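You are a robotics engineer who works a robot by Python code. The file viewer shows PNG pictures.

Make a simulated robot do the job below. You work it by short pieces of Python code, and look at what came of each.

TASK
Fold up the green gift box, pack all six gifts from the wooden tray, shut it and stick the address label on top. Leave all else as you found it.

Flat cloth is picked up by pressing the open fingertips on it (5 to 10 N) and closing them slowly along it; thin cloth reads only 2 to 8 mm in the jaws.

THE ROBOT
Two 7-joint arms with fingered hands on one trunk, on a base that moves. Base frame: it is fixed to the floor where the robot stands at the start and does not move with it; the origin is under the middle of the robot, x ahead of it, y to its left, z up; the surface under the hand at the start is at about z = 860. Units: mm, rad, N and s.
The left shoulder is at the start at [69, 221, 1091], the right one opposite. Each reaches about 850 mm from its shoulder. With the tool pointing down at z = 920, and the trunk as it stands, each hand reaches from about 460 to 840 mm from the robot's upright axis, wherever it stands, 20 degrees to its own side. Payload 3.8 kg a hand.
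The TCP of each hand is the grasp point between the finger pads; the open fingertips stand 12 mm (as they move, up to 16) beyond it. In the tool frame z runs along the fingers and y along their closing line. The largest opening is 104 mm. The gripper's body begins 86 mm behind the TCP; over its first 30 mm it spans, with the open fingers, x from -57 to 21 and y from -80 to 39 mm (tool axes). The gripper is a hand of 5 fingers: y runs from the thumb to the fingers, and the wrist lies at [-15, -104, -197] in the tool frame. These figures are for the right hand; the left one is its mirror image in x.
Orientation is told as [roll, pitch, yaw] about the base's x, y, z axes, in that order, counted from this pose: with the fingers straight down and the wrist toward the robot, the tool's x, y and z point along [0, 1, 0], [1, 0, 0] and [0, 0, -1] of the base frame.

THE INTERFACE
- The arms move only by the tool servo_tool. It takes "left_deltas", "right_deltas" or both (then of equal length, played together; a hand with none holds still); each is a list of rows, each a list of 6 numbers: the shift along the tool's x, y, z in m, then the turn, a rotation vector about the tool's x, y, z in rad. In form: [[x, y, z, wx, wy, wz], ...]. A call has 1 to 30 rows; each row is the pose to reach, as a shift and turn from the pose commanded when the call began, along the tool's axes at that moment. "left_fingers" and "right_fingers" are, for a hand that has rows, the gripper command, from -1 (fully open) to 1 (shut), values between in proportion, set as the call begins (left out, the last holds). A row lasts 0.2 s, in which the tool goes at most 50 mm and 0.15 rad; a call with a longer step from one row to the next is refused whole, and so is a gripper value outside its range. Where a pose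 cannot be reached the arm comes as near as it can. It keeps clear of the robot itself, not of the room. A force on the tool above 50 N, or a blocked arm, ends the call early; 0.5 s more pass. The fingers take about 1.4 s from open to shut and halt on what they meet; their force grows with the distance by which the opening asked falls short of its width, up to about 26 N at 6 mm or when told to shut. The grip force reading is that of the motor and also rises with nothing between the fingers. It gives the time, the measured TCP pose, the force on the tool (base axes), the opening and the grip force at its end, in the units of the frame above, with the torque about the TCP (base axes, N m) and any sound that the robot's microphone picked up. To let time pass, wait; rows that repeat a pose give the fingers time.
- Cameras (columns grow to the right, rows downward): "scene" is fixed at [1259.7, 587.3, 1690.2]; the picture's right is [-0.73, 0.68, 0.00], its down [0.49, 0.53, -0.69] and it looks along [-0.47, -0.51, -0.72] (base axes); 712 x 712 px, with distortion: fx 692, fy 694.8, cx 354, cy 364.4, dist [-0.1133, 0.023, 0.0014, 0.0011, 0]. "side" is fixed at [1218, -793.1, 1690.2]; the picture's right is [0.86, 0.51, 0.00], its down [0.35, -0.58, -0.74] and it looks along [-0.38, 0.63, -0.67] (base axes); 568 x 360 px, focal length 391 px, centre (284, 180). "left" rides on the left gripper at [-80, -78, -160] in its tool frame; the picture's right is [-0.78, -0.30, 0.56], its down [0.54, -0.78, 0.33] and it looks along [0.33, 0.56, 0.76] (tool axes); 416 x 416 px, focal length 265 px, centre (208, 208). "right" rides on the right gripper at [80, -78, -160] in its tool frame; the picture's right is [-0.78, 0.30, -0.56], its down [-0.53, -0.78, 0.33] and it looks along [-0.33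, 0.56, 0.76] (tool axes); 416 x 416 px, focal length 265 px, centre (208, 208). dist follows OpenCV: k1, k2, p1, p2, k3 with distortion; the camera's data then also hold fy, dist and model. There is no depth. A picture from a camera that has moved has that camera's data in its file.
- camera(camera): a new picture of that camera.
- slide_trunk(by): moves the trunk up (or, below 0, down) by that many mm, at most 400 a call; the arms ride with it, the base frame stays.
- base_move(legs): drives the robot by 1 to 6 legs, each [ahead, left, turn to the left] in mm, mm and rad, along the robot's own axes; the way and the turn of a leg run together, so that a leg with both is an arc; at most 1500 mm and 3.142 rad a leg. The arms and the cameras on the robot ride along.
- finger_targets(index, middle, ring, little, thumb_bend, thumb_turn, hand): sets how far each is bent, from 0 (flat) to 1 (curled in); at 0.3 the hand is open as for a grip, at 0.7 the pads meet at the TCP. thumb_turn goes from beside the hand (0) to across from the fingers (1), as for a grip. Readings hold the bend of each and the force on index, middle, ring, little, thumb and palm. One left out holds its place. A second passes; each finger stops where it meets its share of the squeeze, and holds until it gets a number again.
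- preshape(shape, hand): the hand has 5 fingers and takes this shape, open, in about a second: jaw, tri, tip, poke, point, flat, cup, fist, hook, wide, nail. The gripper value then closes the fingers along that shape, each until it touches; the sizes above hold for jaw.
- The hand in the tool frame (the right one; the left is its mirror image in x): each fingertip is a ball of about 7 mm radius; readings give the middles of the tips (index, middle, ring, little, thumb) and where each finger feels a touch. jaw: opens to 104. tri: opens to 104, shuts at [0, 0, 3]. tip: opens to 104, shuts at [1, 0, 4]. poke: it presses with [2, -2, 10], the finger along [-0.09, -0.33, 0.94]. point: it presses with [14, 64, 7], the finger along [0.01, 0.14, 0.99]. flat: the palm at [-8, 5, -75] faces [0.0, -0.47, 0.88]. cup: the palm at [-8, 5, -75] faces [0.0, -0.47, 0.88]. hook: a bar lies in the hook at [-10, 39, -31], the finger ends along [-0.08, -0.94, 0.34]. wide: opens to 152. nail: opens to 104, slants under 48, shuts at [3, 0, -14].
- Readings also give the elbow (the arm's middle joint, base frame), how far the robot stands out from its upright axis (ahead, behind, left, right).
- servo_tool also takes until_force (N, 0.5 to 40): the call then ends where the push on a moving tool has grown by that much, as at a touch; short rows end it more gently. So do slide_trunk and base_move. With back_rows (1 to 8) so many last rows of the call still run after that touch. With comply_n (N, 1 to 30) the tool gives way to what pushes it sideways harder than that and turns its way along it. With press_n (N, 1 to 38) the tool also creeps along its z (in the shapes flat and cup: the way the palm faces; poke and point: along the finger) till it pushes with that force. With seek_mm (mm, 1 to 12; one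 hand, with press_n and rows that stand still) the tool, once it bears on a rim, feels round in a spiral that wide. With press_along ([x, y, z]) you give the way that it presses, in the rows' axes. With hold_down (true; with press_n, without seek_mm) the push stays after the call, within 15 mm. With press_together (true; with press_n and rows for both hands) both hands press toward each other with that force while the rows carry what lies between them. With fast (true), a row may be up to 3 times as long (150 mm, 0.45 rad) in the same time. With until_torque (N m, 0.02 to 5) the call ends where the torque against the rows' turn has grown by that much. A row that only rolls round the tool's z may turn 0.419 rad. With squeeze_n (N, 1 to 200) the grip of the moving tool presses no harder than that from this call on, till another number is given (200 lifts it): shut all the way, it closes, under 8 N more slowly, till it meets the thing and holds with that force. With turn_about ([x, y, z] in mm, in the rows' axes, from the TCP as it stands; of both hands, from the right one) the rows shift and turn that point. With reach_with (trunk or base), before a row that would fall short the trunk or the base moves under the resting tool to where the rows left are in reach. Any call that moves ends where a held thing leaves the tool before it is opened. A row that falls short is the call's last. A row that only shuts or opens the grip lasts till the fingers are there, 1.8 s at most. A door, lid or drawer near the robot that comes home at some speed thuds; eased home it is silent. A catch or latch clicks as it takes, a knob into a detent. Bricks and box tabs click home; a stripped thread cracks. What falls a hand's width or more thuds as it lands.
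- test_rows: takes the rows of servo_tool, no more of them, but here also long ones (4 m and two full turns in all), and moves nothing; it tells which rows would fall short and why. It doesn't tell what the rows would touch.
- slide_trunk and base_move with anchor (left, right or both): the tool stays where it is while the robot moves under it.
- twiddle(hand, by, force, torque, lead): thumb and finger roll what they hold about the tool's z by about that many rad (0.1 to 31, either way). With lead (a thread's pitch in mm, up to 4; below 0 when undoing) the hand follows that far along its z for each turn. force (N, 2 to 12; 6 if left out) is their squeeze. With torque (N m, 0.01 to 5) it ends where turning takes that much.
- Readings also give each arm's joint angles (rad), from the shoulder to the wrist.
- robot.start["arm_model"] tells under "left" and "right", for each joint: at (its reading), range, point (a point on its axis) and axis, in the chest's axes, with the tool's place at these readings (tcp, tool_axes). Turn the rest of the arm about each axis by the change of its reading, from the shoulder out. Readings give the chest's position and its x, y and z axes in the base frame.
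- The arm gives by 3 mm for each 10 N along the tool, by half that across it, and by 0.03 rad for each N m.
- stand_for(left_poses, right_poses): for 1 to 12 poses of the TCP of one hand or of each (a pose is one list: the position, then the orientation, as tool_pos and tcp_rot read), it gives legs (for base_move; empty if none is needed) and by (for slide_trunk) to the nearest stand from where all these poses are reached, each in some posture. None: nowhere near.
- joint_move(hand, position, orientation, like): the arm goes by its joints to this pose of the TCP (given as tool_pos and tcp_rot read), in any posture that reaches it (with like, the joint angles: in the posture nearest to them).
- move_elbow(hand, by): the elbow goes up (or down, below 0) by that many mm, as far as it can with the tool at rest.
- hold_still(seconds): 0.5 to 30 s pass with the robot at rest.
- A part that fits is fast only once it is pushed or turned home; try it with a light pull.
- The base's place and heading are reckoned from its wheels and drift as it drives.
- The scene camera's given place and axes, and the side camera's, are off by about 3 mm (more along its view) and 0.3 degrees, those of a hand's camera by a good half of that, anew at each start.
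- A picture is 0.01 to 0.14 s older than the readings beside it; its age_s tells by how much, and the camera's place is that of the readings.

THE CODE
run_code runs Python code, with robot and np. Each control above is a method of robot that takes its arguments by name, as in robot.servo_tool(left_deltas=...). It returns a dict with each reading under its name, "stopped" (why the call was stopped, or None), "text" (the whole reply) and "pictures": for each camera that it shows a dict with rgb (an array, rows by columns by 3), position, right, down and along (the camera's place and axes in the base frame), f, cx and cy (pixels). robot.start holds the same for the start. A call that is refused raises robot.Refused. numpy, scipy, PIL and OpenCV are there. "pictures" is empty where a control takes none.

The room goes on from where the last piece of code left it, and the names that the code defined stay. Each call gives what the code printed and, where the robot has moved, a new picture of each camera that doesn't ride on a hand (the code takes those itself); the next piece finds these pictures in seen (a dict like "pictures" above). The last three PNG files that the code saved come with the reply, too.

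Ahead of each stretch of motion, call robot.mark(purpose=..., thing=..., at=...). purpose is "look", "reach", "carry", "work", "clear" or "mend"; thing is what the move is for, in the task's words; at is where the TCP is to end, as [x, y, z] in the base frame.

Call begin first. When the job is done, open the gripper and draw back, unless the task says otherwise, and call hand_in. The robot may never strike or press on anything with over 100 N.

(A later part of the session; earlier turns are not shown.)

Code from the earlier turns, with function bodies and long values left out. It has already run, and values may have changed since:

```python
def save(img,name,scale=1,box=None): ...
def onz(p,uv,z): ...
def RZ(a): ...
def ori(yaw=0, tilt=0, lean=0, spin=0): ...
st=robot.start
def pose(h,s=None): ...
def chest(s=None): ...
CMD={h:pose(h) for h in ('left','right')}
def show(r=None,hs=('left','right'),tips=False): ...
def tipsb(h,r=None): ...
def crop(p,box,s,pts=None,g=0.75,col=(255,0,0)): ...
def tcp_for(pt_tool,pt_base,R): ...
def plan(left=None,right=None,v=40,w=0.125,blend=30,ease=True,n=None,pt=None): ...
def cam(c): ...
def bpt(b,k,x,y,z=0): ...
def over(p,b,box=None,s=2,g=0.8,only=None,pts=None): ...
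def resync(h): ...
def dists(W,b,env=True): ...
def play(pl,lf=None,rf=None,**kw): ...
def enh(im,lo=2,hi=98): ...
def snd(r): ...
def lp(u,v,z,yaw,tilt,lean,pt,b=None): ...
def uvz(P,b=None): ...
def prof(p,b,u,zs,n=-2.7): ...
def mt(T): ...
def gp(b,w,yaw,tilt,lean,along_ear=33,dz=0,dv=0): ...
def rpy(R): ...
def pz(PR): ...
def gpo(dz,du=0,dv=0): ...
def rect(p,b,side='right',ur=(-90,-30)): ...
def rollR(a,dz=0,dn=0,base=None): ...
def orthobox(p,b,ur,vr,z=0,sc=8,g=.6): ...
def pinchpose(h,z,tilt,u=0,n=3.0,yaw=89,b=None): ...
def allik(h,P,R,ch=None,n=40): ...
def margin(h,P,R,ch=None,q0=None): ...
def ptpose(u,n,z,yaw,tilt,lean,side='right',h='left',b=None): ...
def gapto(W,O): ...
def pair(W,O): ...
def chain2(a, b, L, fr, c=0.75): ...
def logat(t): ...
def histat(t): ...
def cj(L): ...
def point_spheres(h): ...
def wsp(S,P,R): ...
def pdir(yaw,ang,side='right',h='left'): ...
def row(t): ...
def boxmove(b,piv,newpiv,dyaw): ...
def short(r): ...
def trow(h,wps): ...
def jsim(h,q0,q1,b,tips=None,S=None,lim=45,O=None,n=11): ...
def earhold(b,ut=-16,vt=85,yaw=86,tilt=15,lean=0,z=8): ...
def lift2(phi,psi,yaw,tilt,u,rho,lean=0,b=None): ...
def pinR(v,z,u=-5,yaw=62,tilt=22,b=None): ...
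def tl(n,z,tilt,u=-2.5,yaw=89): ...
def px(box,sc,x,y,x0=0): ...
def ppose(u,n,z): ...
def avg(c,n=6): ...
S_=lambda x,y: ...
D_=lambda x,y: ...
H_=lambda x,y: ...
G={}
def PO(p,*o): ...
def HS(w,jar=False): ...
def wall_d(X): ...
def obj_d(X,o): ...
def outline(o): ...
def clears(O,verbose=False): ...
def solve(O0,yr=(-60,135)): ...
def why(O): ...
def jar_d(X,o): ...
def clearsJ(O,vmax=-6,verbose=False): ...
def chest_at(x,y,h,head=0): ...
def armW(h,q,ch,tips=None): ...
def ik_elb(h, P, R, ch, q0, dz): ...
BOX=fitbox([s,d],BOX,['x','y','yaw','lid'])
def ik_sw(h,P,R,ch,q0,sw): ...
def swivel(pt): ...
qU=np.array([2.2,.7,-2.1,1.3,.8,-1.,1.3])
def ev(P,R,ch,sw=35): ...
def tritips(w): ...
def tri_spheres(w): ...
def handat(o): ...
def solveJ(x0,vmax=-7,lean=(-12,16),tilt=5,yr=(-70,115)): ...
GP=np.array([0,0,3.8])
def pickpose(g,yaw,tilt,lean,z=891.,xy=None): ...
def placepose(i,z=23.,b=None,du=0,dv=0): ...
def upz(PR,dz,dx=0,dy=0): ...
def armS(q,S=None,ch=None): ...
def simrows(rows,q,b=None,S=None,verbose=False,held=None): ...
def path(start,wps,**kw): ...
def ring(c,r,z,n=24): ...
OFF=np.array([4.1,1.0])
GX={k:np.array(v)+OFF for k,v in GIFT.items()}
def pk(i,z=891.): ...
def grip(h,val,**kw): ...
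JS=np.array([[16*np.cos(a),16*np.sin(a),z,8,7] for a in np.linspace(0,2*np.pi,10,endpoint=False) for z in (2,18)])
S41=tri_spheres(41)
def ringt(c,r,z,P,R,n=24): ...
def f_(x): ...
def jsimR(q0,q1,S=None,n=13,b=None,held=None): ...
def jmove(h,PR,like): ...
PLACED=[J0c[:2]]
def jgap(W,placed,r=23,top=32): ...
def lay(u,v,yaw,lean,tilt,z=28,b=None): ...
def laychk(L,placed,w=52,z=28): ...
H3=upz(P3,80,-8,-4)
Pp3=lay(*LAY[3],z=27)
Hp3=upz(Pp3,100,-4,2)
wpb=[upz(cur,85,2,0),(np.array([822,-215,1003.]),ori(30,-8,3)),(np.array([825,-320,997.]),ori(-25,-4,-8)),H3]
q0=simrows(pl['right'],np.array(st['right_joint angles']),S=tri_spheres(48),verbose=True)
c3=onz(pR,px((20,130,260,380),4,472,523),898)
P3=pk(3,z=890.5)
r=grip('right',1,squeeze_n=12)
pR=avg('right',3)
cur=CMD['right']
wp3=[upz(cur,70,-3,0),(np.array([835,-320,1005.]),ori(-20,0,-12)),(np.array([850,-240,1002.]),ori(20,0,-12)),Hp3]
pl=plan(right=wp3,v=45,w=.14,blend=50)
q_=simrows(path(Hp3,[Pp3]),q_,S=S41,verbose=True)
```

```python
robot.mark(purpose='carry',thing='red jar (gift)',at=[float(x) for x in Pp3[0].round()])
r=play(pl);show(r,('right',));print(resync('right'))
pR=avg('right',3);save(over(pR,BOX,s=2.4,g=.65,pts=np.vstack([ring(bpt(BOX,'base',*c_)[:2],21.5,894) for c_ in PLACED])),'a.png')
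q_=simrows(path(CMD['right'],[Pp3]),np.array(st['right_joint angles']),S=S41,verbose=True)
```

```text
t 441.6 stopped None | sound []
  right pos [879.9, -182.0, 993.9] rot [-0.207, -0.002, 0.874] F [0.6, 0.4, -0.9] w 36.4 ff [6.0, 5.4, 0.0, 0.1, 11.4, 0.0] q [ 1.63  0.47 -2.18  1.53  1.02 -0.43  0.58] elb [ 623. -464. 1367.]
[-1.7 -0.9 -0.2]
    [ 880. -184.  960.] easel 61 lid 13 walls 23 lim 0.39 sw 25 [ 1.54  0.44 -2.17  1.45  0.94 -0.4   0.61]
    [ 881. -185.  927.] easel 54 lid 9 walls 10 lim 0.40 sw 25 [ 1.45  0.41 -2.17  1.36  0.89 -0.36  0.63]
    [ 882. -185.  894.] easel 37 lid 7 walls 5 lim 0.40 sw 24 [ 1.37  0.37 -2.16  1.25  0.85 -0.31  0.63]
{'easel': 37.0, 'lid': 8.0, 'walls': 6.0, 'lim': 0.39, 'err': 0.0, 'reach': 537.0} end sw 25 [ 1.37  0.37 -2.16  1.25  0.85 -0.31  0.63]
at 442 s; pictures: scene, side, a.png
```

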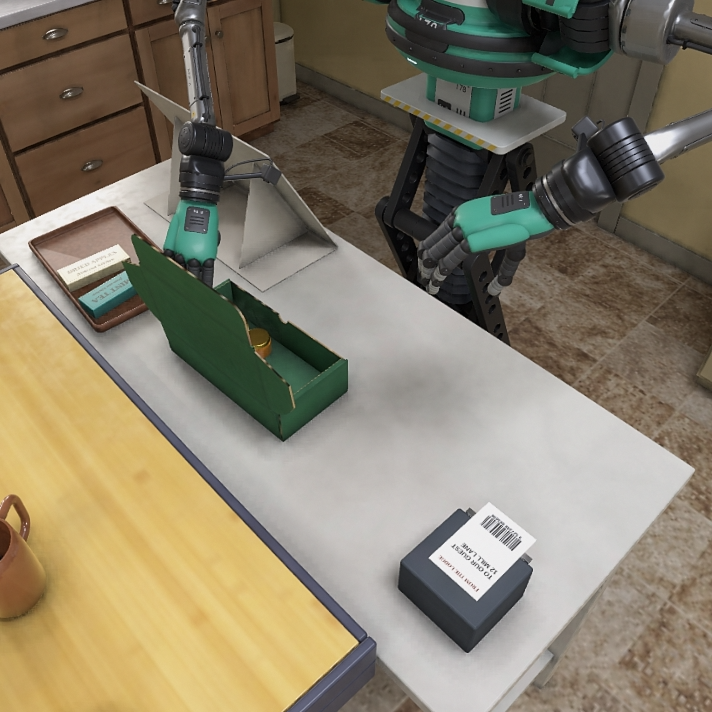

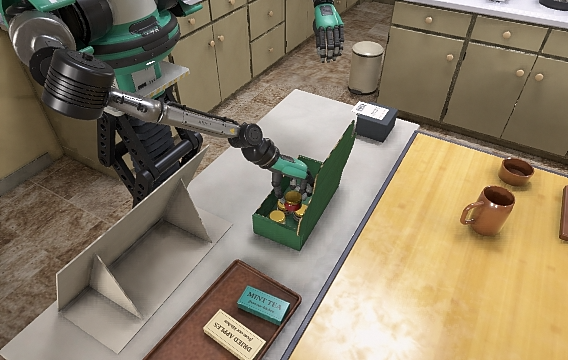

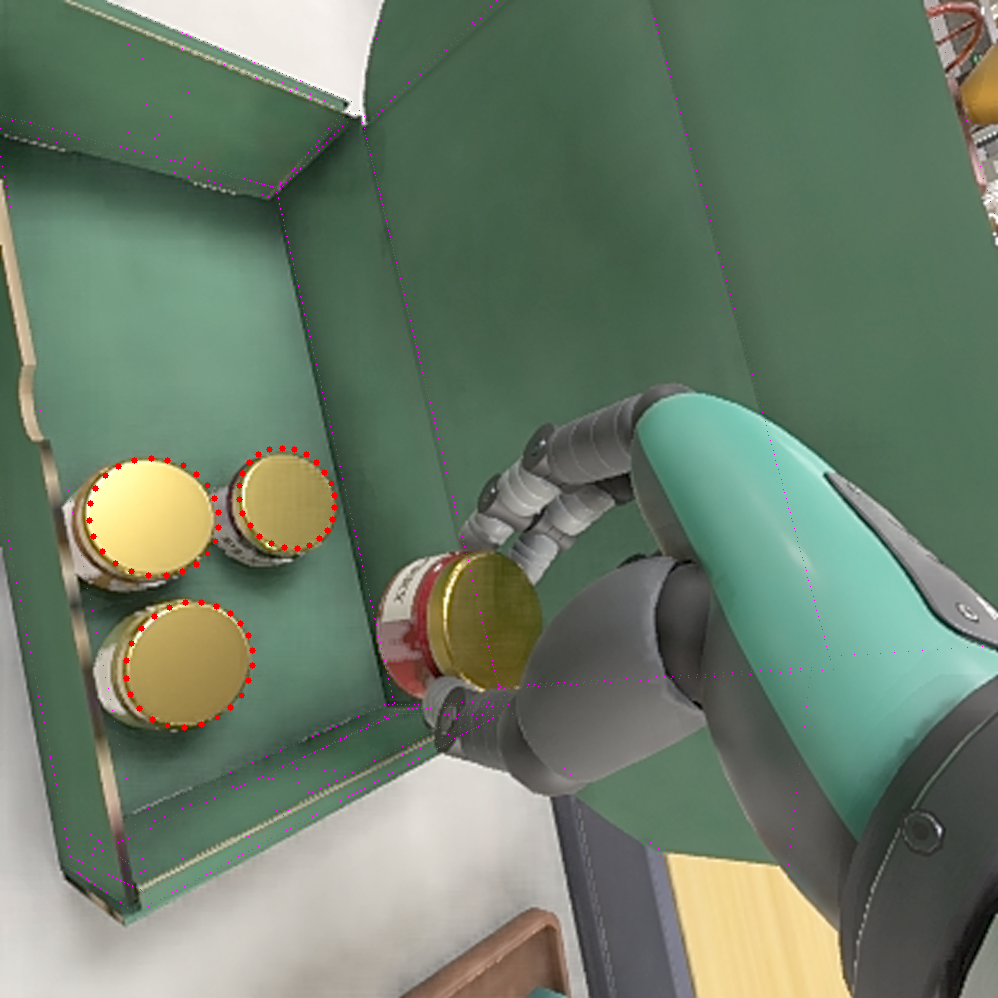

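```python
pBoxA=pR
pl=plan(right=[upz(Pp3,45,-2,1),upz(Pp3,4,-.7,0)],v=28,blend=20)
r=play(pl);show(r,('right',))
assert r['stopped'] is None
pl=plan(right=[upz(Pp3,-8,-.7,0)],n=4,ease=False)
r=play(pl,until_force=2.5);show(r,('right',));print(resync('right'),uvz(pose('right')[0]))
pR=cam('right');save(over(pR,BOX,s=2.2,g=.6),'a.png')
```

```text
t 443.2 stopped None | sound []
  right pos [882.5, -184.1, 896.9] rot [-0.214, 0.006, 0.882] F [-0.1, -0.4, -0.1] w 36.7 ff [6.1, 6.1, 0.0, 0.0, 11.6, 0.0] q [ 1.38  0.37 -2.17  1.26  0.86 -0.31  0.64] elb [ 625. -439. 1303.]
t 444.6 stopped stopped in row 4 (right hand): the force on the tool changed by as much as was asked; the commanded pose now lies on the row's line, as far along as the tool got | sound []
  right pos [882.4, -185.7, 890.9] rot [-0.214, 0.006, 0.882] F [0.1, 0.1, 1.1] w 36.9 ff [7.0, 5.6, 0.0, 0.1, 11.9, 0.0] q [ 1.36  0.36 -2.17  1.24  0.85 -0.31  0.63] elb [ 624. -434. 1298.]
[-0.4 -0.2  0.2] [[ 22.3 -92.3  27.9]]
at 445 s; pictures: scene, side, a.png
```

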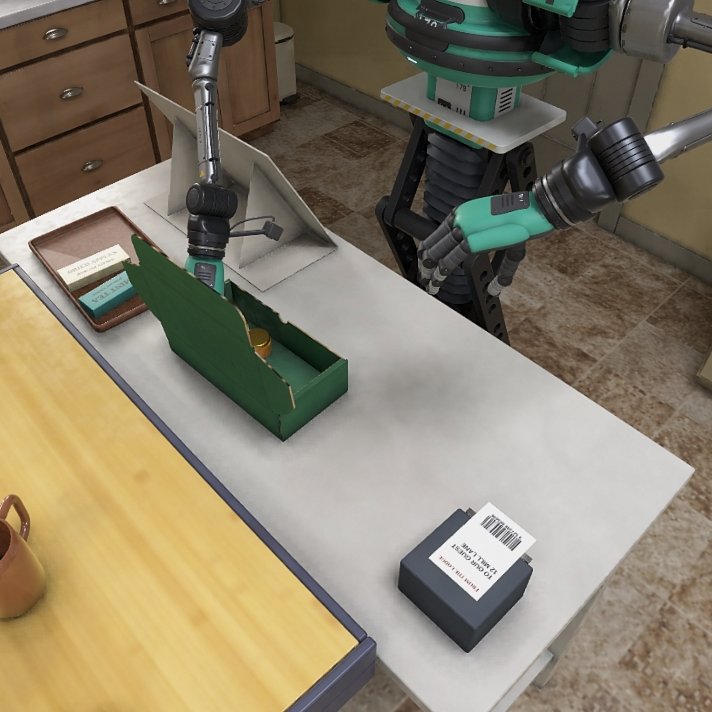

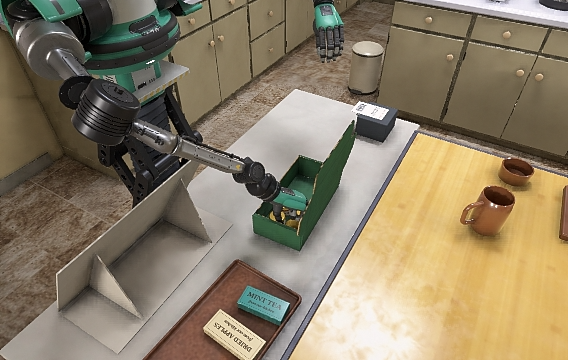

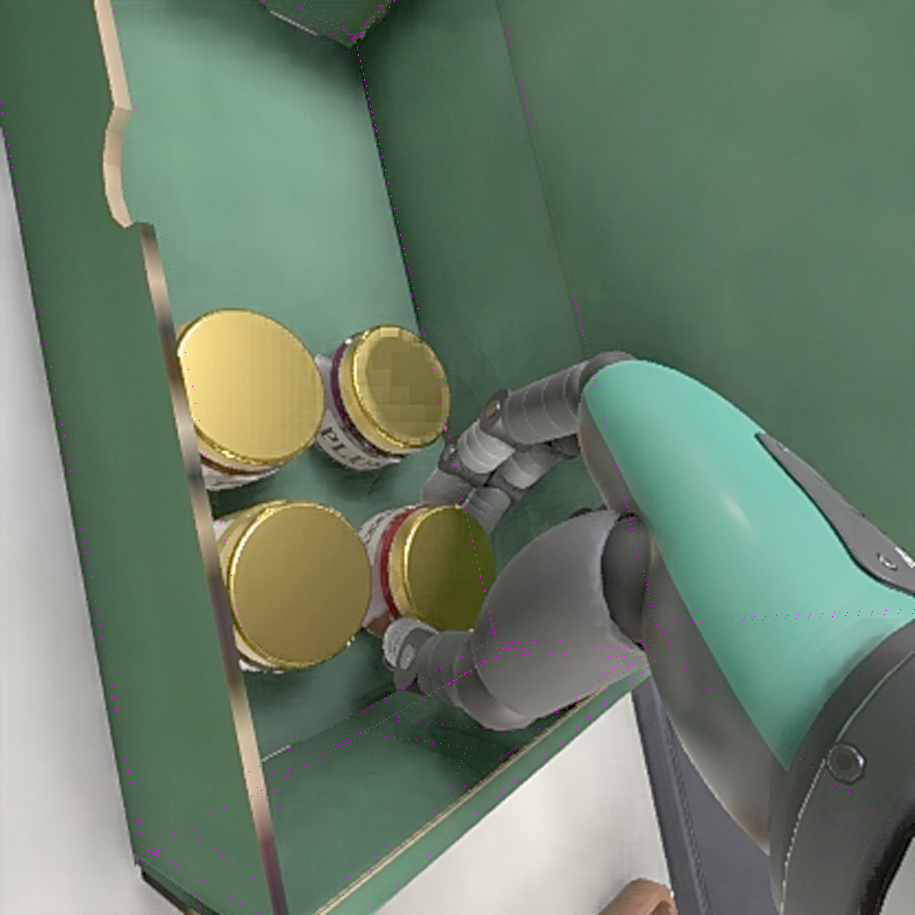

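```python
PLACED.append(np.array([22,-93.]));cur=CMD['right']
def cartonS(L,Wd,H,PRpick,cen,yaw):
    o=[]
    for a in np.linspace(-L/2+4,L/2-4,9):
        for b_ in(-Wd/2+4,Wd/2-4):
            for z in(-H/2+4,H/2-4):
                X=np.array(cen)+RZ(yaw)@np.array([a,b_,z]);o.append([*(PRpick[1].T@(X-PRpick[0])),4.5,7])
    return np.array(o)
def cpick(cen,yaw,lean,off,z,tilt=0):
    R=ori(-90+yaw,tilt,lean);return tcp_for(GP,np.array([cen[0],cen[1],z])+RZ(yaw)@np.array([off,0,0]),R),R
cM=(940.3,-417.3,877.5);yM=6.3
for lean,off in((0,0),(8,0),(12,0),(12,-10),(16,-8)):
    PR=cpick(cM,yM,lean,off,879.5);q,e=ik_sw('right',*PR,chest(),qU,22);W,pt=armS(q,tri_spheres(72));D=dists(W,BOX)
    print(lean,off,round(e,1),'easel',round(D['easel'].min()),'wr',round(D['wr'].min()),'tuck',round(D['tuck'].min()),'lid',round(D['lid'].min()),round(np.linalg.norm(pt[5]-pt[1])),q.round(2))
for u in(-6,-3,0):
  for tilt in(0,4):
    laychk((u,52,0,12,tilt),PLACED,w=60,z=12.5)
PR=lay(-3,52,0,12,0,z=12.5);q,e=ik_sw('right',*PR,chest(),qU,10);W,pt=armS(q);print(e,round(np.linalg.norm(pt[5]-pt[1])),dists(W,BOX)['easel'].min(),q.round(2))
```

```text
0 0 6.4 easel 37 wr 35 tuck 72 lid 69 623 [ 1.13  0.03 -1.98  0.19  1.2  -1.17  1.94]
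8 0 0.0 easel 42 wr 41 tuck 79 lid 76 613 [ 1.19  0.21 -2.    0.56  1.07 -1.16  2.23]
12 0 0.0 easel 40 wr 38 tuck 88 lid 85 602 [ 1.2   0.28 -2.01  0.71  0.99 -1.14  2.37]
12 -10 0.0 easel 40 wr 37 tuck 89 lid 85 594 [ 1.22  0.33 -2.01  0.81  0.97 -1.16  2.42]
16 -8 0.0 easel 35 wr 38 tuck 90 lid 86 586 [ 1.22  0.37 -2.02  0.88  0.9  -1.14  2.52]
[-6 52  0 12  0] {'front': 4.2, 'back': 13.4, 'ir': 106.9, 'sr': 109.6, 'lid': 23.1, 'wr': 121.2} jars [11.1, 61.6, 18.0, 63.6] c-c [85.9, 138.4, 86.2, 147.7]
[-6 52  0 12  4] {'front': 0.4, 'back': 16.5, 'ir': 106.8, 'sr': 109.4, 'lid': 23.8, 'wr': 123.7} jars [12.4, 60.5, 16.6, 64.8] c-c [85.9, 138.4, 86.2, 147.7]
[-3 52  0 12  0] {'front': 7.2, 'back': 10.4, 'ir': 106.9, 'sr': 109.6, 'lid': 20.5, 'wr': 119.8} jars [10.0, 62.7, 19.4, 63.3] c-c [85.0, 139.0, 87.1, 147.1]
[-3 52  0 12  4] {'front': 3.4, 'back': 13.5, 'ir': 106.8, 'sr': 109.4, 'lid': 21.4, 'wr': 122.2} jars [11.3, 61.5, 17.9, 64.4] c-c [85.0, 139.0, 87.1, 147.1]
[ 0 52  0 12  0] {'front': 10.2, 'back': 7.4, 'ir': 106.9, 'sr': 109.6, 'lid': 17.9, 'wr': 118.4} jars [9.2, 63.9, 20.9, 63.2] c-c [84.2, 139.6, 88.1, 146.7]
[ 0 52  0 12  4] {'front': 6.4, 'back': 10.5, 'ir': 106.8, 'sr': 109.4, 'lid': 18.8, 'wr': 120.7} jars [10.3, 62.6, 19.2, 64.0] c-c [84.2, 139.6, 88.1, 146.7]
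1.3544313795968904e-05 556 8.098587708837869 [ 1.19  0.08 -2.02  1.13  0.56 -0.69  1.76]
at 445 s; pictures: none, as the robot has not moved
```

```python
for lean,off in((3,-10),(5,-10),(6,-12)):
    PR=cpick(cM,yM,lean,off,879.5);q,e=ik_sw('right',*PR,chest(),qU,22);W,pt=armS(q,tri_spheres(72));D=dists(W,BOX)
    print(lean,off,round(e,1),'easel',round(D['easel'].min()),'wr',round(D['wr'].min()),round(np.linalg.norm(pt[5]-pt[1])),q.round(2))
for v in(52,62):
 for lean in(3,6):
  for sw in(0,10,20,30):
    PR=lay(-2,v,0,lean,0,z=12.5);q,e=ik_sw('right',*PR,chest(),qU,sw);W,pt=armS(q);print(v,lean,sw,round(np.linalg.norm(pt[5]-pt[1])),round(dists(W,BOX)['easel'].min()),q.round(2))
print('apples')
cA=(926.5,-510.3,877);yA=-4
for lean,off in((0,0),(0,-8),(3,-5),(6,-5)):
    PR=cpick(cA,yA,lean,off,879.5);q,e=ik_sw('right',*PR,chest(),qU,22);W,pt=armS(q,tri_spheres(72));D=dists(W,BOX)
    print(lean,off,round(e,1),'easel',round(D['easel'].min()),'wr',round(D['wr'].min()),round(np.linalg.norm(pt[5]-pt[1])),q.round(2))
for v in(-55,-45):
 for lean in(0,4):
  for sw in(10,20,30):
    PR=lay(-2,v,0,lean,0,z=43);q,e=ik_sw('right',*PR,chest(),qU,sw);W,pt=armS(q);print(v,lean,sw,round(np.linalg.norm(pt[5]-pt[1])),round(dists(W,BOX)['easel'].min()),q.round(2))
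laychk((-3,-52,0,3,0),PLACED,w=64,z=43)
```

```text
3 -10 0.0 easel 42 wr 38 618 [ 1.17  0.16 -1.99  0.45  1.14 -1.2   2.11]
5 -10 0.0 easel 44 wr 39 612 [ 1.19  0.21 -2.    0.57  1.1  -1.19  2.19]
6 -12 0.0 easel 44 wr 37 607 [ 1.2   0.25 -2.    0.64  1.08 -1.2   2.24]
52 3 0 566 16 [ 1.11  0.02 -1.88  1.05  0.54 -0.87  1.55]
52 3 10 566 27 [ 1.2  -0.02 -2.03  1.05  0.64 -0.83  1.64]
52 3 20 566 39 [ 1.28 -0.06 -2.17  1.05  0.73 -0.78  1.73]
52 3 30 566 50 [ 1.35 -0.12 -2.31  1.05  0.82 -0.72  1.82]
52 6 0 563 10 [ 1.11  0.05 -1.87  1.08  0.53 -0.83  1.58]
52 6 10 563 21 [ 1.2   0.01 -2.02  1.08  0.62 -0.78  1.68]
52 6 20 563 32 [ 1.28 -0.03 -2.17  1.08  0.7  -0.73  1.78]
52 6 30 563 44 [ 1.35 -0.09 -2.31  1.08  0.78 -0.67  1.87]
62 3 0 571 22 [ 1.11 -0.02 -1.88  1.02  0.55 -0.87  1.55]
62 3 10 571 33 [ 1.19 -0.05 -2.03  1.02  0.65 -0.83  1.64]
62 3 20 571 44 [ 1.27 -0.1  -2.17  1.02  0.75 -0.78  1.72]
62 3 30 571 56 [ 1.34 -0.15 -2.32  1.02  0.84 -0.72  1.8 ]
62 6 0 567 15 [ 1.11  0.02 -1.88  1.05  0.54 -0.83  1.58]
62 6 10 567 26 [ 1.19 -0.02 -2.03  1.05  0.63 -0.78  1.68]
62 6 20 567 38 [ 1.27 -0.07 -2.17  1.05  0.72 -0.73  1.77]
62 6 30 567 49 [ 1.34 -0.12 -2.31  1.05  0.8  -0.67  1.86]
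apples
0 0 9.0 easel 37 wr 101 623 [ 1.12  0.18 -1.91  0.19  1.2  -1.17  1.96]
0 -8 5.3 easel 36 wr 100 623 [ 1.12  0.18 -1.91  0.19  1.2  -1.18  1.96]
3 -5 2.2 easel 34 wr 99 623 [ 1.12  0.18 -1.91  0.19  1.18 -1.16  2.  ]
6 -5 0.0 easel 38 wr 100 619 [ 1.15  0.29 -1.93  0.43  1.12 -1.17  2.15]
-55 0 10 514 18 [ 1.27  0.33 -1.97  1.39  0.57 -0.89  1.56]
-55 0 20 514 25 [ 1.38  0.27 -2.13  1.39  0.64 -0.83  1.68]
-55 0 30 514 31 [ 1.48  0.2  -2.28  1.39  0.7  -0.76  1.8 ]
-55 4 10 511 17 [ 1.27  0.36 -1.96  1.41  0.56 -0.82  1.6 ]
-55 4 20 511 23 [ 1.38  0.31 -2.13  1.41  0.61 -0.76  1.72]
-55 4 30 511 25 [ 1.48  0.24 -2.28  1.41  0.65 -0.7   1.85]
-45 0 10 517 18 [ 1.27  0.3  -1.97  1.37  0.58 -0.89  1.57]
-45 0 20 517 26 [ 1.38  0.24 -2.13  1.37  0.65 -0.83  1.68]
-45 0 30 517 33 [ 1.47  0.17 -2.28  1.37  0.71 -0.77  1.8 ]
-45 4 10 514 17 [ 1.27  0.34 -1.97  1.39  0.57 -0.83  1.61]
-45 4 20 514 24 [ 1.38  0.28 -2.13  1.39  0.62 -0.77  1.73]
-45 4 30 514 29 [ 1.47  0.21 -2.28  1.39  0.67 -0.7   1.85]
[ -3 -52   0   3   0] {'front': 8.6, 'back': 13.1, 'ir': 27.6, 'sr': 29.5, 'lid': 11.8, 'wr': 55.6} jars [5.0, 10.6, 4.7, 8.0] c-c [32.7, 42.0, 35.3, 48.0]
at 445 s; pictures: none, as the robot has not moved
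```

```python
PM=cpick(cM,yM,4,-10,879.5);HM=upz(PM,75,-12,-8)
wpb=[upz(cur,85,-4,2),(np.array([850,-250,1003.]),ori(15,-4,-6)),(np.array([860,-370,995.]),ori(-40,-2,0)),HM]
pl=plan(right=wpb,v=45,w=.14,blend=45)
q0=simrows(pl['right'],np.array(st['right_joint angles']),S=tri_spheres(50),verbose=True)
q_=simrows(path(HM,[upz(PM,30),PM]),q0,S=tri_spheres(72),verbose=True)
CM=cartonS(109,50,21,PM,cM,yM)
PpM=lay(-2,52,0,4,0,z=12.5);HpM=upz(PpM,112)
wpM=[upz(PM,70,-5,-3),(np.array([860,-370,990.]),ori(-55,0,2)),(np.array([835,-240,1000.]),ori(-15,0,0)),HpM]
q_=simrows(path(PM,wpM,v=45,w=.14,blend=50),q_,S=tri_spheres(48),held=CM,verbose=True)
q_=simrows(path(HpM,[PpM]),q_,S=tri_spheres(48),verbose=True)
```

```text
[ 881. -185.  910.] easel 47 lid 6 walls 6 lim 0.40 sw 25 [ 1.41  0.39 -2.17  1.31  0.86 -0.34  0.63]
    [ 879. -185.  947.] easel 59 lid 11 walls 11 lim 0.40 sw 25 [ 1.5   0.43 -2.17  1.42  0.91 -0.39  0.62]
    [ 873. -195.  980.] easel 63 lid 16 walls 34 lim 0.43 sw 23 [ 1.56  0.5  -2.14  1.54  0.9  -0.51  0.71]
    [ 867. -209.  986.] easel 69 lid 18 walls 39 lim 0.46 sw 21 [ 1.56  0.55 -2.11  1.6   0.86 -0.6   0.85]
    [ 862. -222.  992.] easel 70 lid 22 walls 44 lim 0.48 sw 19 [ 1.56  0.59 -2.08  1.65  0.84 -0.69  0.96]
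    [ 856. -236.  997.] easel 72 lid 26 walls 48 lim 0.50 sw 18 [ 1.57  0.62 -2.07  1.68  0.83 -0.78  1.07]
    [ 852. -251. 1001.] easel 73 lid 30 walls 51 lim 0.51 sw 17 [ 1.57  0.65 -2.05  1.71  0.83 -0.85  1.18]
    [ 851. -266. 1002.] easel 71 lid 31 walls 55 lim 0.52 sw 16 [ 1.56  0.68 -2.04  1.73  0.81 -0.92  1.29]
    [ 853. -283. 1001.] easel 69 lid 33 walls 65 lim 0.53 sw 16 [ 1.55  0.7  -2.03  1.74  0.78 -0.98  1.4 ]
    [ 854. -300. 1000.] easel 68 lid 41 walls 75 lim 0.54 sw 15 [ 1.54  0.72 -2.02  1.73  0.77 -1.03  1.51]
    [ 856. -316.  999.] easel 68 lid 50 walls 83 lim 0.55 sw 15 [ 1.52  0.73 -2.01  1.73  0.77 -1.09  1.61]
    [ 857. -333.  997.] easel 68 lid 66 walls 92 lim 0.56 sw 15 [ 1.51  0.75 -2.    1.72  0.77 -1.14  1.7 ]
    [ 858. -349.  996.] easel 69 lid 84 walls 102 lim 0.58 sw 14 [ 1.5   0.76 -1.99  1.7   0.78 -1.19  1.79]
    [ 861. -365.  994.] easel 71 lid 93 walls 112 lim 0.59 sw 14 [ 1.49  0.76 -1.98  1.67  0.8  -1.23  1.87]
    [ 868. -377.  990.] easel 74 lid 83 walls 119 lim 0.60 sw 14 [ 1.47  0.74 -1.96  1.61  0.82 -1.27  1.96]
    [ 878. -387.  984.] easel 80 lid 73 walls 123 lim 0.62 sw 14 [ 1.44  0.7  -1.95  1.52  0.85 -1.31  2.03]
    [ 888. -397.  977.] easel 89 lid 70 walls 128 lim 0.64 sw 14 [ 1.41  0.65 -1.93  1.42  0.88 -1.34  2.1 ]
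    [ 898. -407.  971.] easel 90 lid 72 walls 133 lim 0.63 sw 14 [ 1.39  0.6  -1.91  1.3   0.91 -1.37  2.16]
    [ 908. -417.  965.] easel 90 lid 81 walls 140 lim 0.61 sw 14 [ 1.36  0.54 -1.89  1.17  0.95 -1.4   2.21]
    [ 915. -423.  960.] easel 90 lid 86 walls 146 lim 0.60 sw 13 [ 1.34  0.49 -1.87  1.06  0.97 -1.41  2.24]
    [ 918. -426.  958.] easel 90 lid 88 walls 149 lim 0.59 sw 13 [ 1.33  0.47 -1.86  1.01  0.98 -1.42  2.25]
{'easel': 47.0, 'lid': 7.0, 'walls': 6.0, 'lim': 0.4, 'err': 0.0, 'reach': 571.0} end sw 14 [ 1.33  0.47 -1.86  1.01  0.98 -1.42  2.25]
    [ 927. -421.  921.] easel 67 lid 61 walls 137 lim 0.68 sw 14 [ 1.25  0.35 -1.86  0.8   0.98 -1.33  2.21]
    [ 930. -418.  883.] easel 39 lid 39 walls 116 lim 0.60 sw 14 [ 1.15  0.2  -1.86  0.51  0.99 -1.23  2.13]
{'easel': 39.0, 'lid': 40.0, 'walls': 117.0, 'lim': 0.6, 'err': 0.0, 'reach': 615.0} end sw 14 [ 1.15  0.2  -1.86  0.51  0.99 -1.23  2.13]
    [ 929. -419.  903.] easel 54 lid 50 walls 129 lim 0.69 sw 14 [ 1.2   0.29 -1.86  0.68  0.99 -1.29  2.18]
    [ 923. -418.  939.] easel 77 lid 68 walls 137 lim 0.64 sw 13 [ 1.29  0.41 -1.87  0.93  0.97 -1.37  2.22]
    [ 905. -405.  965.] easel 89 lid 70 walls 130 lim 0.60 sw 13 [ 1.36  0.53 -1.89  1.2   0.93 -1.41  2.23]
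    [ 887. -392.  975.] easel 87 lid 64 walls 115 lim 0.60 sw 13 [ 1.39  0.61 -1.91  1.38  0.89 -1.4   2.2 ]
    [ 871. -377.  984.] easel 76 lid 54 walls 96 lim 0.62 sw 13 [ 1.43  0.66 -1.93  1.53  0.84 -1.39  2.16]
    [ 859. -357.  990.] easel 67 lid 52 walls 75 lim 0.61 sw 13 [ 1.45  0.68 -1.95  1.63  0.81 -1.37  2.11]
    [ 853. -334.  993.] easel 62 lid 39 walls 54 lim 0.60 sw 13 [ 1.47  0.68 -1.97  1.68  0.77 -1.34  2.05]
    [ 848. -309.  995.] easel 57 lid 39 walls 40 lim 0.59 sw 13 [ 1.48  0.66 -1.98  1.72  0.74 -1.3   1.99]
    [ 843. -283.  997.] easel 52 lid 47 walls 39 lim 0.57 sw 13 [ 1.49  0.64 -1.99  1.75  0.72 -1.26  1.93]
    [ 839. -257.  998.] easel 48 lid 55 walls 42 lim 0.57 sw 13 [ 1.5   0.61 -2.    1.77  0.71 -1.22  1.86]
    [ 837. -217.  999.] easel 51 lid 50 walls 45 lim 0.57 sw 13 [ 1.49  0.54 -1.99  1.75  0.7  -1.17  1.8 ]
    [ 839. -174.  997.] easel 59 lid 42 walls 46 lim 0.59 sw 12 [ 1.48  0.44 -1.98  1.69  0.71 -1.14  1.76]
    [ 842. -130.  995.] easel 72 lid 35 walls 52 lim 0.61 sw 11 [ 1.45  0.34 -1.95  1.6   0.72 -1.1   1.72]
    [845. -87. 993.] easel 87 lid 28 walls 54 lim 0.63 sw 10 [ 1.43  0.24 -1.94  1.51  0.74 -1.06  1.66]
    [847. -57. 992.] easel 93 lid 23 walls 48 lim 0.56 sw 9 [ 1.42  0.16 -1.93  1.43  0.75 -1.02  1.62]
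    [847. -44. 991.] easel 95 lid 21 walls 42 lim 0.53 sw 9 [ 1.41  0.13 -1.92  1.39  0.76 -1.    1.6 ]
{'easel': 49.0, 'lid': 21.0, 'walls': 40.0, 'lim': 0.53, 'err': 0.0, 'reach': 604.0} end sw 10 [ 1.41  0.13 -1.92  1.39  0.76 -1.    1.6 ]
    [847. -44. 954.] easel 69 lid 18 walls 31 lim 0.49 sw 9 [ 1.34  0.09 -1.95  1.3   0.71 -0.95  1.62]
    [847. -44. 917.] easel 45 lid 15 walls 15 lim 0.45 sw 9 [ 1.27  0.05 -1.98  1.19  0.66 -0.89  1.64]
    [847. -44. 879.] easel 23 lid 21 walls 10 lim 0.40 sw 8 [ 1.19 -0.   -2.01  1.06  0.62 -0.82  1.64]
{'easel': 24.0, 'lid': 15.0, 'walls': 11.0, 'lim': 0.4, 'err': 0.0, 'reach': 565.0} end sw 9 [ 1.19 -0.   -2.01  1.06  0.62 -0.82  1.64]
at 445 s; pictures: none, as the robot has not moved
```

```python
robot.mark(purpose='clear',thing='red jar (gift)',at=[float(x) for x in upz(cur,85,-4,2)[0].round()])
r=grip('right',0.08);show(r,('right',))
assert r['right_grip_width']>44
robot.mark(purpose='reach',thing='mint tea carton (gift)',at=[float(x) for x in PM[0].round()])
r=play(pl);show(r,('right',));print(resync('right'))
def rect(c,L,W,yaw,z): return np.array([np.array([c[0],c[1],z])+RZ(yaw)@np.array([a*L/2,b_*W/2,0]) for a,b_ in((1,1),(1,-1),(-1,-1),(-1,1))])
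pR=avg('right',3);save(crop(pR,(0,70,300,400),3.2,pts=np.vstack([rect(cM,109,50,yM,887),rect(cA,128.6,54.5,yA,886)])),'a.png')
q_=simrows(path(CMD['right'],[upz(PM,30),PM]),np.array(st['right_joint angles']),S=tri_spheres(72),verbose=True)
```

```text
t 446.1 stopped None | sound []
  right pos [881.9, -186.2, 890.5] rot [-0.214, 0.006, 0.882] F [-0.2, 0.3, 0.1] w 47.4 ff [0.1, 0.1, 0.0, 0.1, 0.0, 0.1] q [ 1.36  0.36 -2.17  1.25  0.84 -0.31  0.63] elb [ 622. -436. 1300.]
t 450.7 stopped None | sound []
  right pos [917.3, -425.3, 955.8] rot [0.069, 0.005, -1.461] F [0.3, -0.2, -0.3] w 47.4 ff [0.0, 0.0, 0.0, 0.0, 0.0, 0.0] q [ 1.31  0.48 -1.83  1.02  0.96 -1.43  2.24] elb [ 612. -463. 1292.]
[ 1.  -1.6  1.4]
    [ 927. -421.  921.] easel 64 lid 61 walls 138 lim 0.66 sw 12 [ 1.24  0.35 -1.83  0.8   0.96 -1.34  2.2 ]
    [ 930. -418.  883.] easel 37 lid 39 walls 116 lim 0.61 sw 12 [ 1.15  0.21 -1.83  0.53  0.97 -1.24  2.13]
{'easel': 38.0, 'lid': 40.0, 'walls': 117.0, 'lim': 0.61, 'err': 0.0, 'reach': 614.0} end sw 13 [ 1.15  0.21 -1.83  0.53  0.97 -1.24  2.13]
at 451 s; pictures: scene, side, a.png
```

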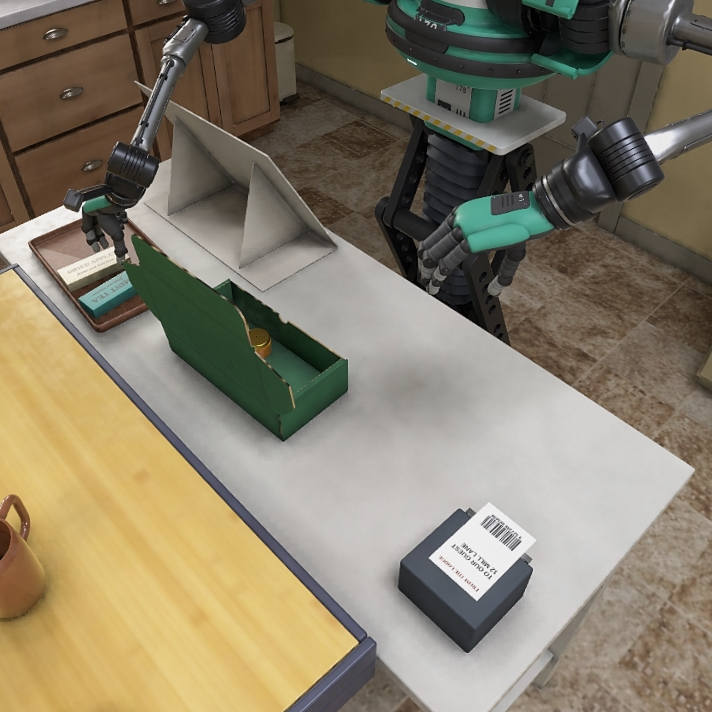

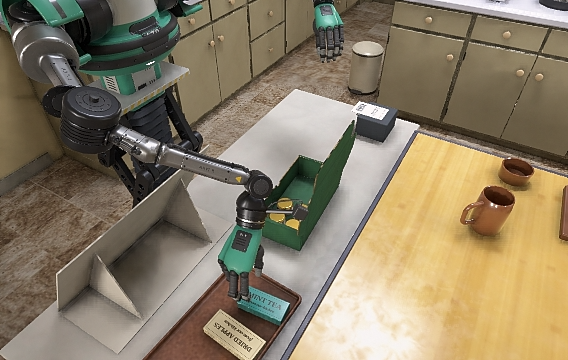

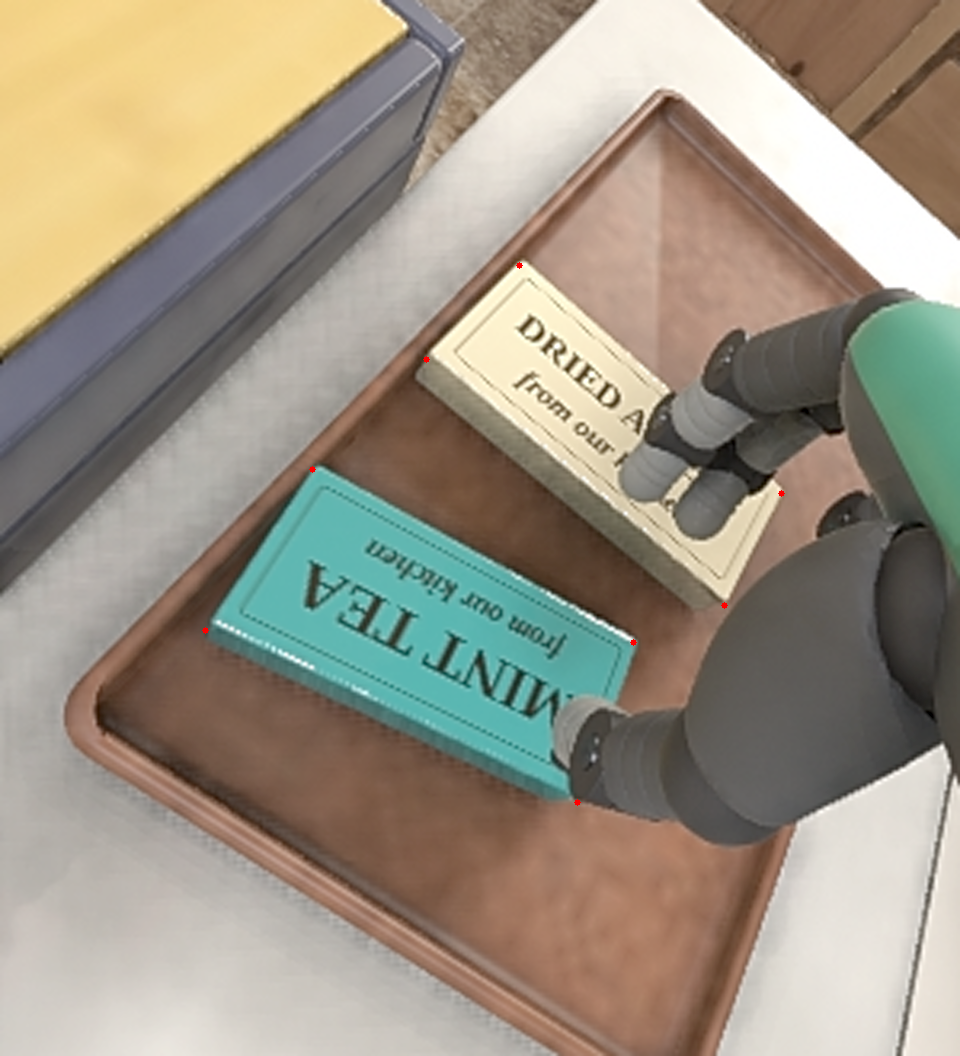

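```python
cM=(940.3,-418.6,877.5);PM=cpick(cM,yM,4,-10,879.)
pl=plan(right=[upz(PM,35),PM],v=24,blend=20)
r=play(pl,rf=-0.33);show(r,('right',));print(tipsb('right').round(1))
assert r['stopped'] is None and max(r['right_finger forces'])<.6
r=grip('right',1,squeeze_n=9);show(r,('right',));print(r['right_fingertips'],r['right_touch'])
pR=avg('right',3);save(crop(pR,(60,150,300,380),4,pts=tipsb('right'),g=.7),'a.png')
print(resync('right'));cur=CMD['right']
wpM=[upz(cur,70,-5,-3),(np.array([860,-370,992.]),ori(-55,0,2)),(np.array([835,-240,1002.]),ori(-15,0,0)),HpM]
pl=plan(right=wpM,v=45,w=.14,blend=50)
q_=simrows(pl['right'],np.array(st['right_joint angles']),S=tri_spheres(48),held=CM)
q_=simrows(path(HpM,[PpM]),q_,S=tri_spheres(48),verbose=True)
```

```text
t 452.0 stopped None | sound []
  right pos [930.4, -420.3, 882.9] rot [0.069, -0.003, -1.46] F [-0.9, -0.1, 0.5] w 70.0 ff [0.1, 0.0, 0.1, 0.0, 0.0, 0.1] q [ 1.13  0.2  -1.81  0.5   0.95 -1.23  2.12] elb [ 614. -383. 1242.]
[[ 945.  -460.   879.9]
 [ 926.4 -462.7  878.4]
 [ 900.4 -416.6  935.1]
 [ 887.9 -416.7  942.5]
 [ 925.9 -377.7  879.7]]
t 453.5 stopped None | sound []
  right pos [930.4, -420.5, 883.0] rot [0.069, -0.001, -1.461] F [-0.4, -0.2, 0.2] w 45.3 ff [2.6, 3.0, 0.0, 0.1, 5.7, 0.0] q [ 1.13  0.2  -1.81  0.5   0.95 -1.23  2.12] elb [ 612. -383. 1242.]
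[[8.7, 30.2, 4.0], [-9.7, 28.5, 4.2], [-25.0, -7.4, -56.6], [-35.8, -8.1, -63.6], [-0.3, -31.6, 3.2]] [[9.3, 22.4, 4.7], [-8.9, 23.4, 3.8], None, None, [0.5, -27.2, 2.5]]
[-0.6  1.3 -0.3]
{'easel': 50.0, 'lid': 21.0, 'walls': 42.0, 'lim': 0.54, 'err': 0.0, 'reach': 605.0} end sw 8 [ 1.38  0.14 -1.89  1.39  0.74 -1.02  1.58]
    [847. -44. 954.] easel 67 lid 18 walls 31 lim 0.50 sw 7 [ 1.32  0.1  -1.93  1.3   0.69 -0.96  1.6 ]
    [847. -44. 917.] easel 43 lid 15 walls 15 lim 0.46 sw 7 [ 1.25  0.06 -1.96  1.19  0.64 -0.9   1.62]
    [847. -44. 879.] easel 22 lid 21 walls 10 lim 0.40 sw 7 [ 1.17  0.   -1.98  1.06  0.6  -0.82  1.63]
{'easel': 22.0, 'lid': 15.0, 'walls': 11.0, 'lim': 0.4, 'err': 0.0, 'reach': 566.0} end sw 7 [ 1.17  0.   -1.98  1.06  0.6  -0.82  1.63]
at 454 s; pictures: scene, side, a.png
```

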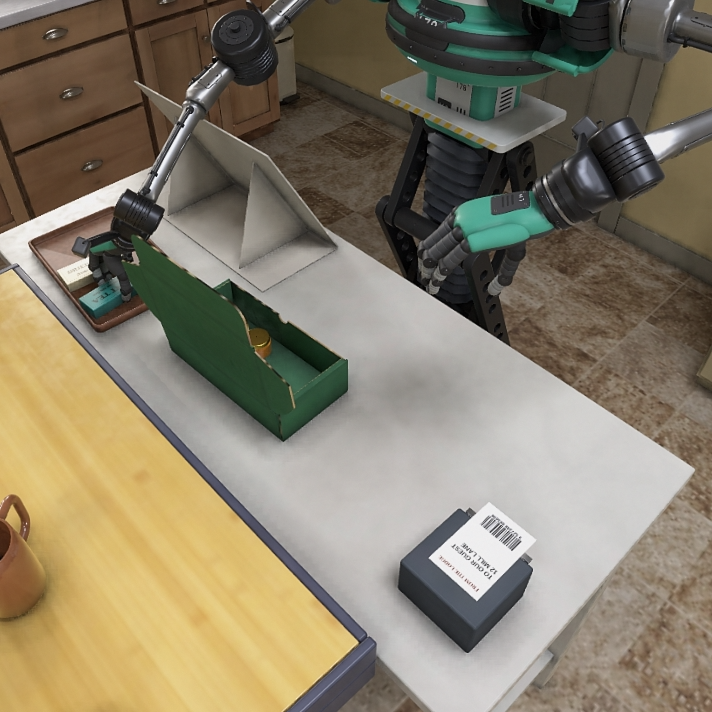

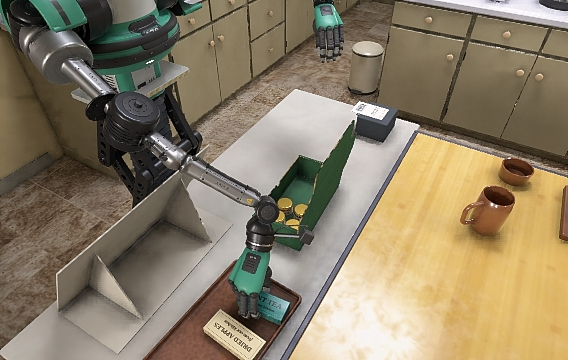

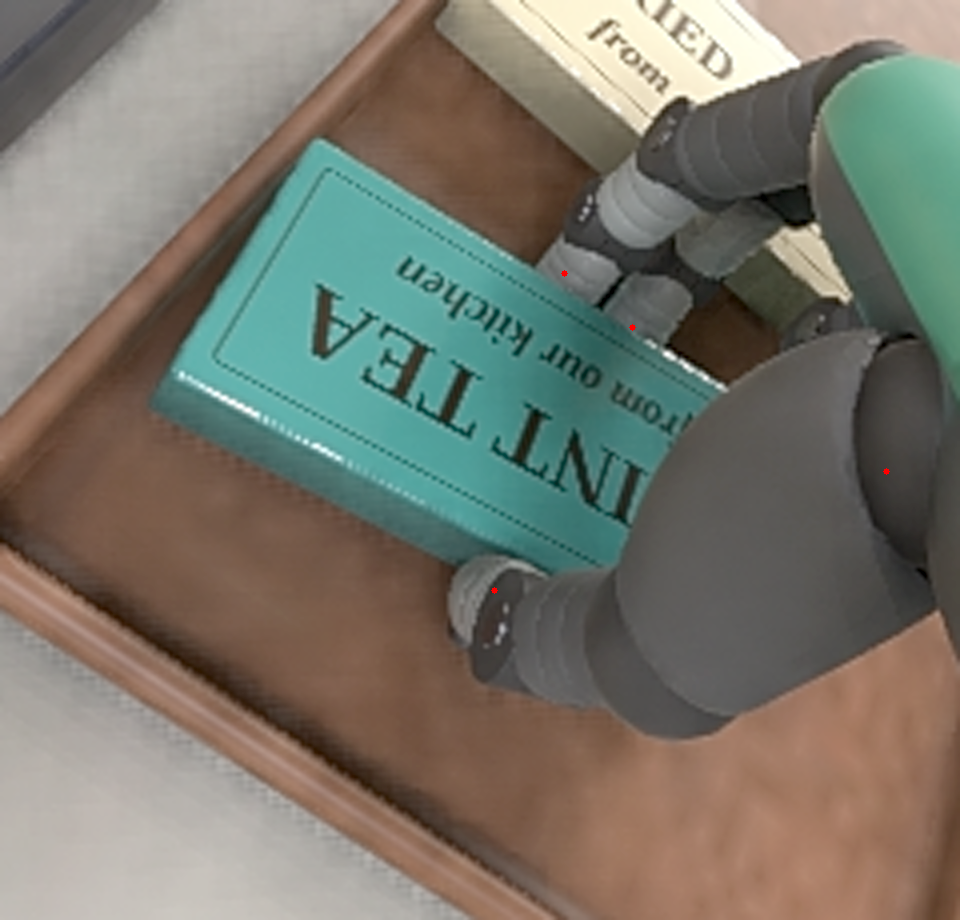

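```python
robot.mark(purpose='carry',thing='mint tea carton (gift)',at=[float(x) for x in PpM[0].round()])
r=play(pl);show(r,('right',));print(resync('right'))
pR=avg('right',3)
P,R=pose('right');Tm_=(rect(cM,109,50,yM,887.5)-PM[0])@PM[1]
save(over(pR,BOX,s=2.4,g=.65,pts=P+Tm_@R.T),'a.png')
q_=simrows(path(CMD['right'],[PpM]),np.array(st['right_joint angles']),S=tri_spheres(48),verbose=True)
```

```text
t 457.2 stopped None | sound []
  right pos [848.0, -42.9, 989.7] rot [0.071, -0.006, 0.074] F [0.5, -0.6, -0.1] w 44.2 ff [4.2, 4.7, 0.0, 0.0, 8.8, 0.0] q [ 1.41  0.13 -1.92  1.38  0.76 -1.    1.6 ] elb [ 637. -364. 1315.]
[ 0.  -1.2  1.7]
    [848. -44. 954.] easel 69 lid 18 walls 31 lim 0.50 sw 9 [ 1.34  0.1  -1.95  1.31  0.7  -0.95  1.62]
    [848. -44. 917.] easel 44 lid 15 walls 15 lim 0.46 sw 9 [ 1.27  0.05 -1.98  1.2   0.66 -0.89  1.64]
    [847. -44. 879.] easel 23 lid 21 walls 10 lim 0.40 sw 8 [ 1.19  0.   -2.01  1.07  0.62 -0.82  1.64]
{'easel': 23.0, 'lid': 15.0, 'walls': 11.0, 'lim': 0.4, 'err': 0.0, 'reach': 564.0} end sw 9 [ 1.19  0.   -2.01  1.07  0.62 -0.82  1.64]
at 457 s; pictures: scene, side, a.png
```

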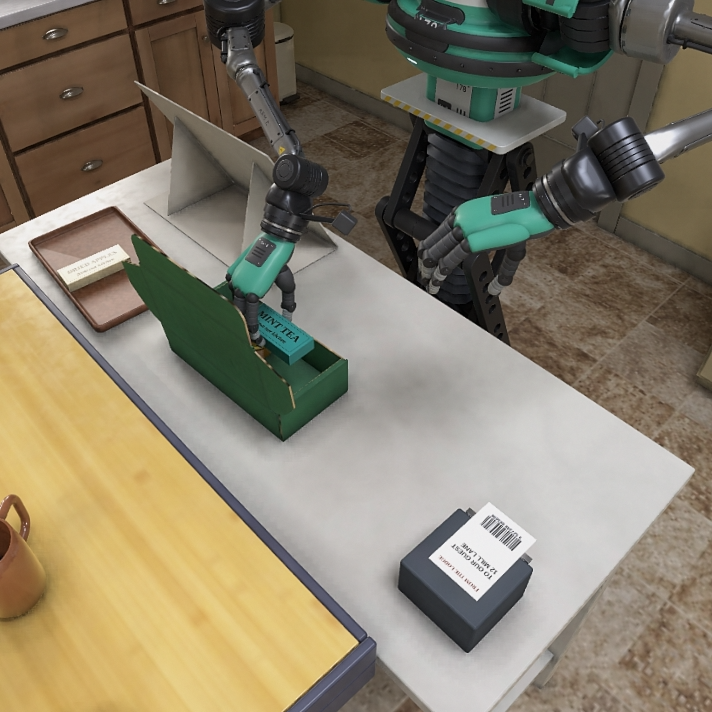

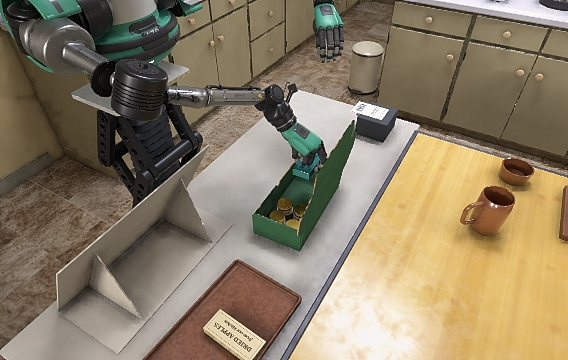

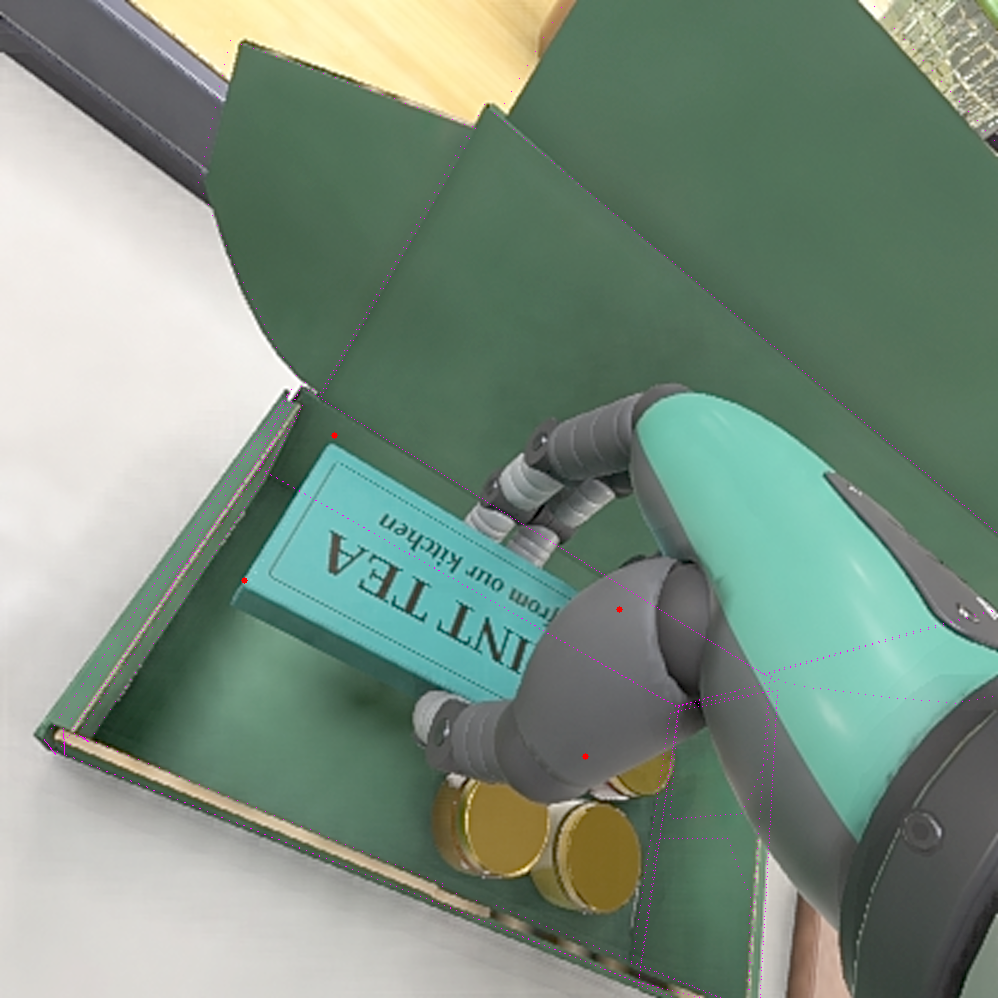

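```python
PpM=lay(-2,54,0,4,0,z=12.5)
pl=plan(right=[upz(PpM,6)],v=28)
r=play(pl);show(r,('right',))
assert r['stopped'] is None
W,pt=armS(np.array(st['right_joint angles']),S41);print('easel',dists(W,BOX)['easel'].min())
pl=plan(right=[upz(PpM,-6)],n=4,ease=False)
r=play(pl,until_force=2.);show(r,('right',));print(resync('right'),uvz(pose('right')[0]))
pR=cam('right');save(over(pR,BOX,s=2.2,g=.6),'a.png')
```

```text
t 459.0 stopped None | sound []
  right pos [847.0, -42.2, 883.5] rot [0.068, 0.002, 0.075] F [0.3, 0.4, -1.2] w 44.2 ff [4.1, 4.7, 0.0, 0.0, 8.9, 0.0] q [ 1.19  0.   -1.99  1.08  0.63 -0.83  1.63] elb [ 617. -329. 1254.]
easel 26.89761018226838
t 460.2 stopped stopped in row 4 (right hand): the force on the tool changed by as much as was asked; the commanded pose now lies on the row's line, as far along as the tool got | sound []
  right pos [847.2, -40.4, 879.5] rot [0.068, 0.002, 0.075] F [0.1, 0.5, 0.3] w 43.8 ff [4.7, 3.9, 0.0, 0.0, 8.8, 0.0] q [ 1.18 -0.   -1.99  1.06  0.62 -0.83  1.62] elb [ 615. -327. 1249.]
[-0.9 -1.7  1. ] [[-1.9 55.2 16.5]]
at 460 s; pictures: scene, side, a.png
```

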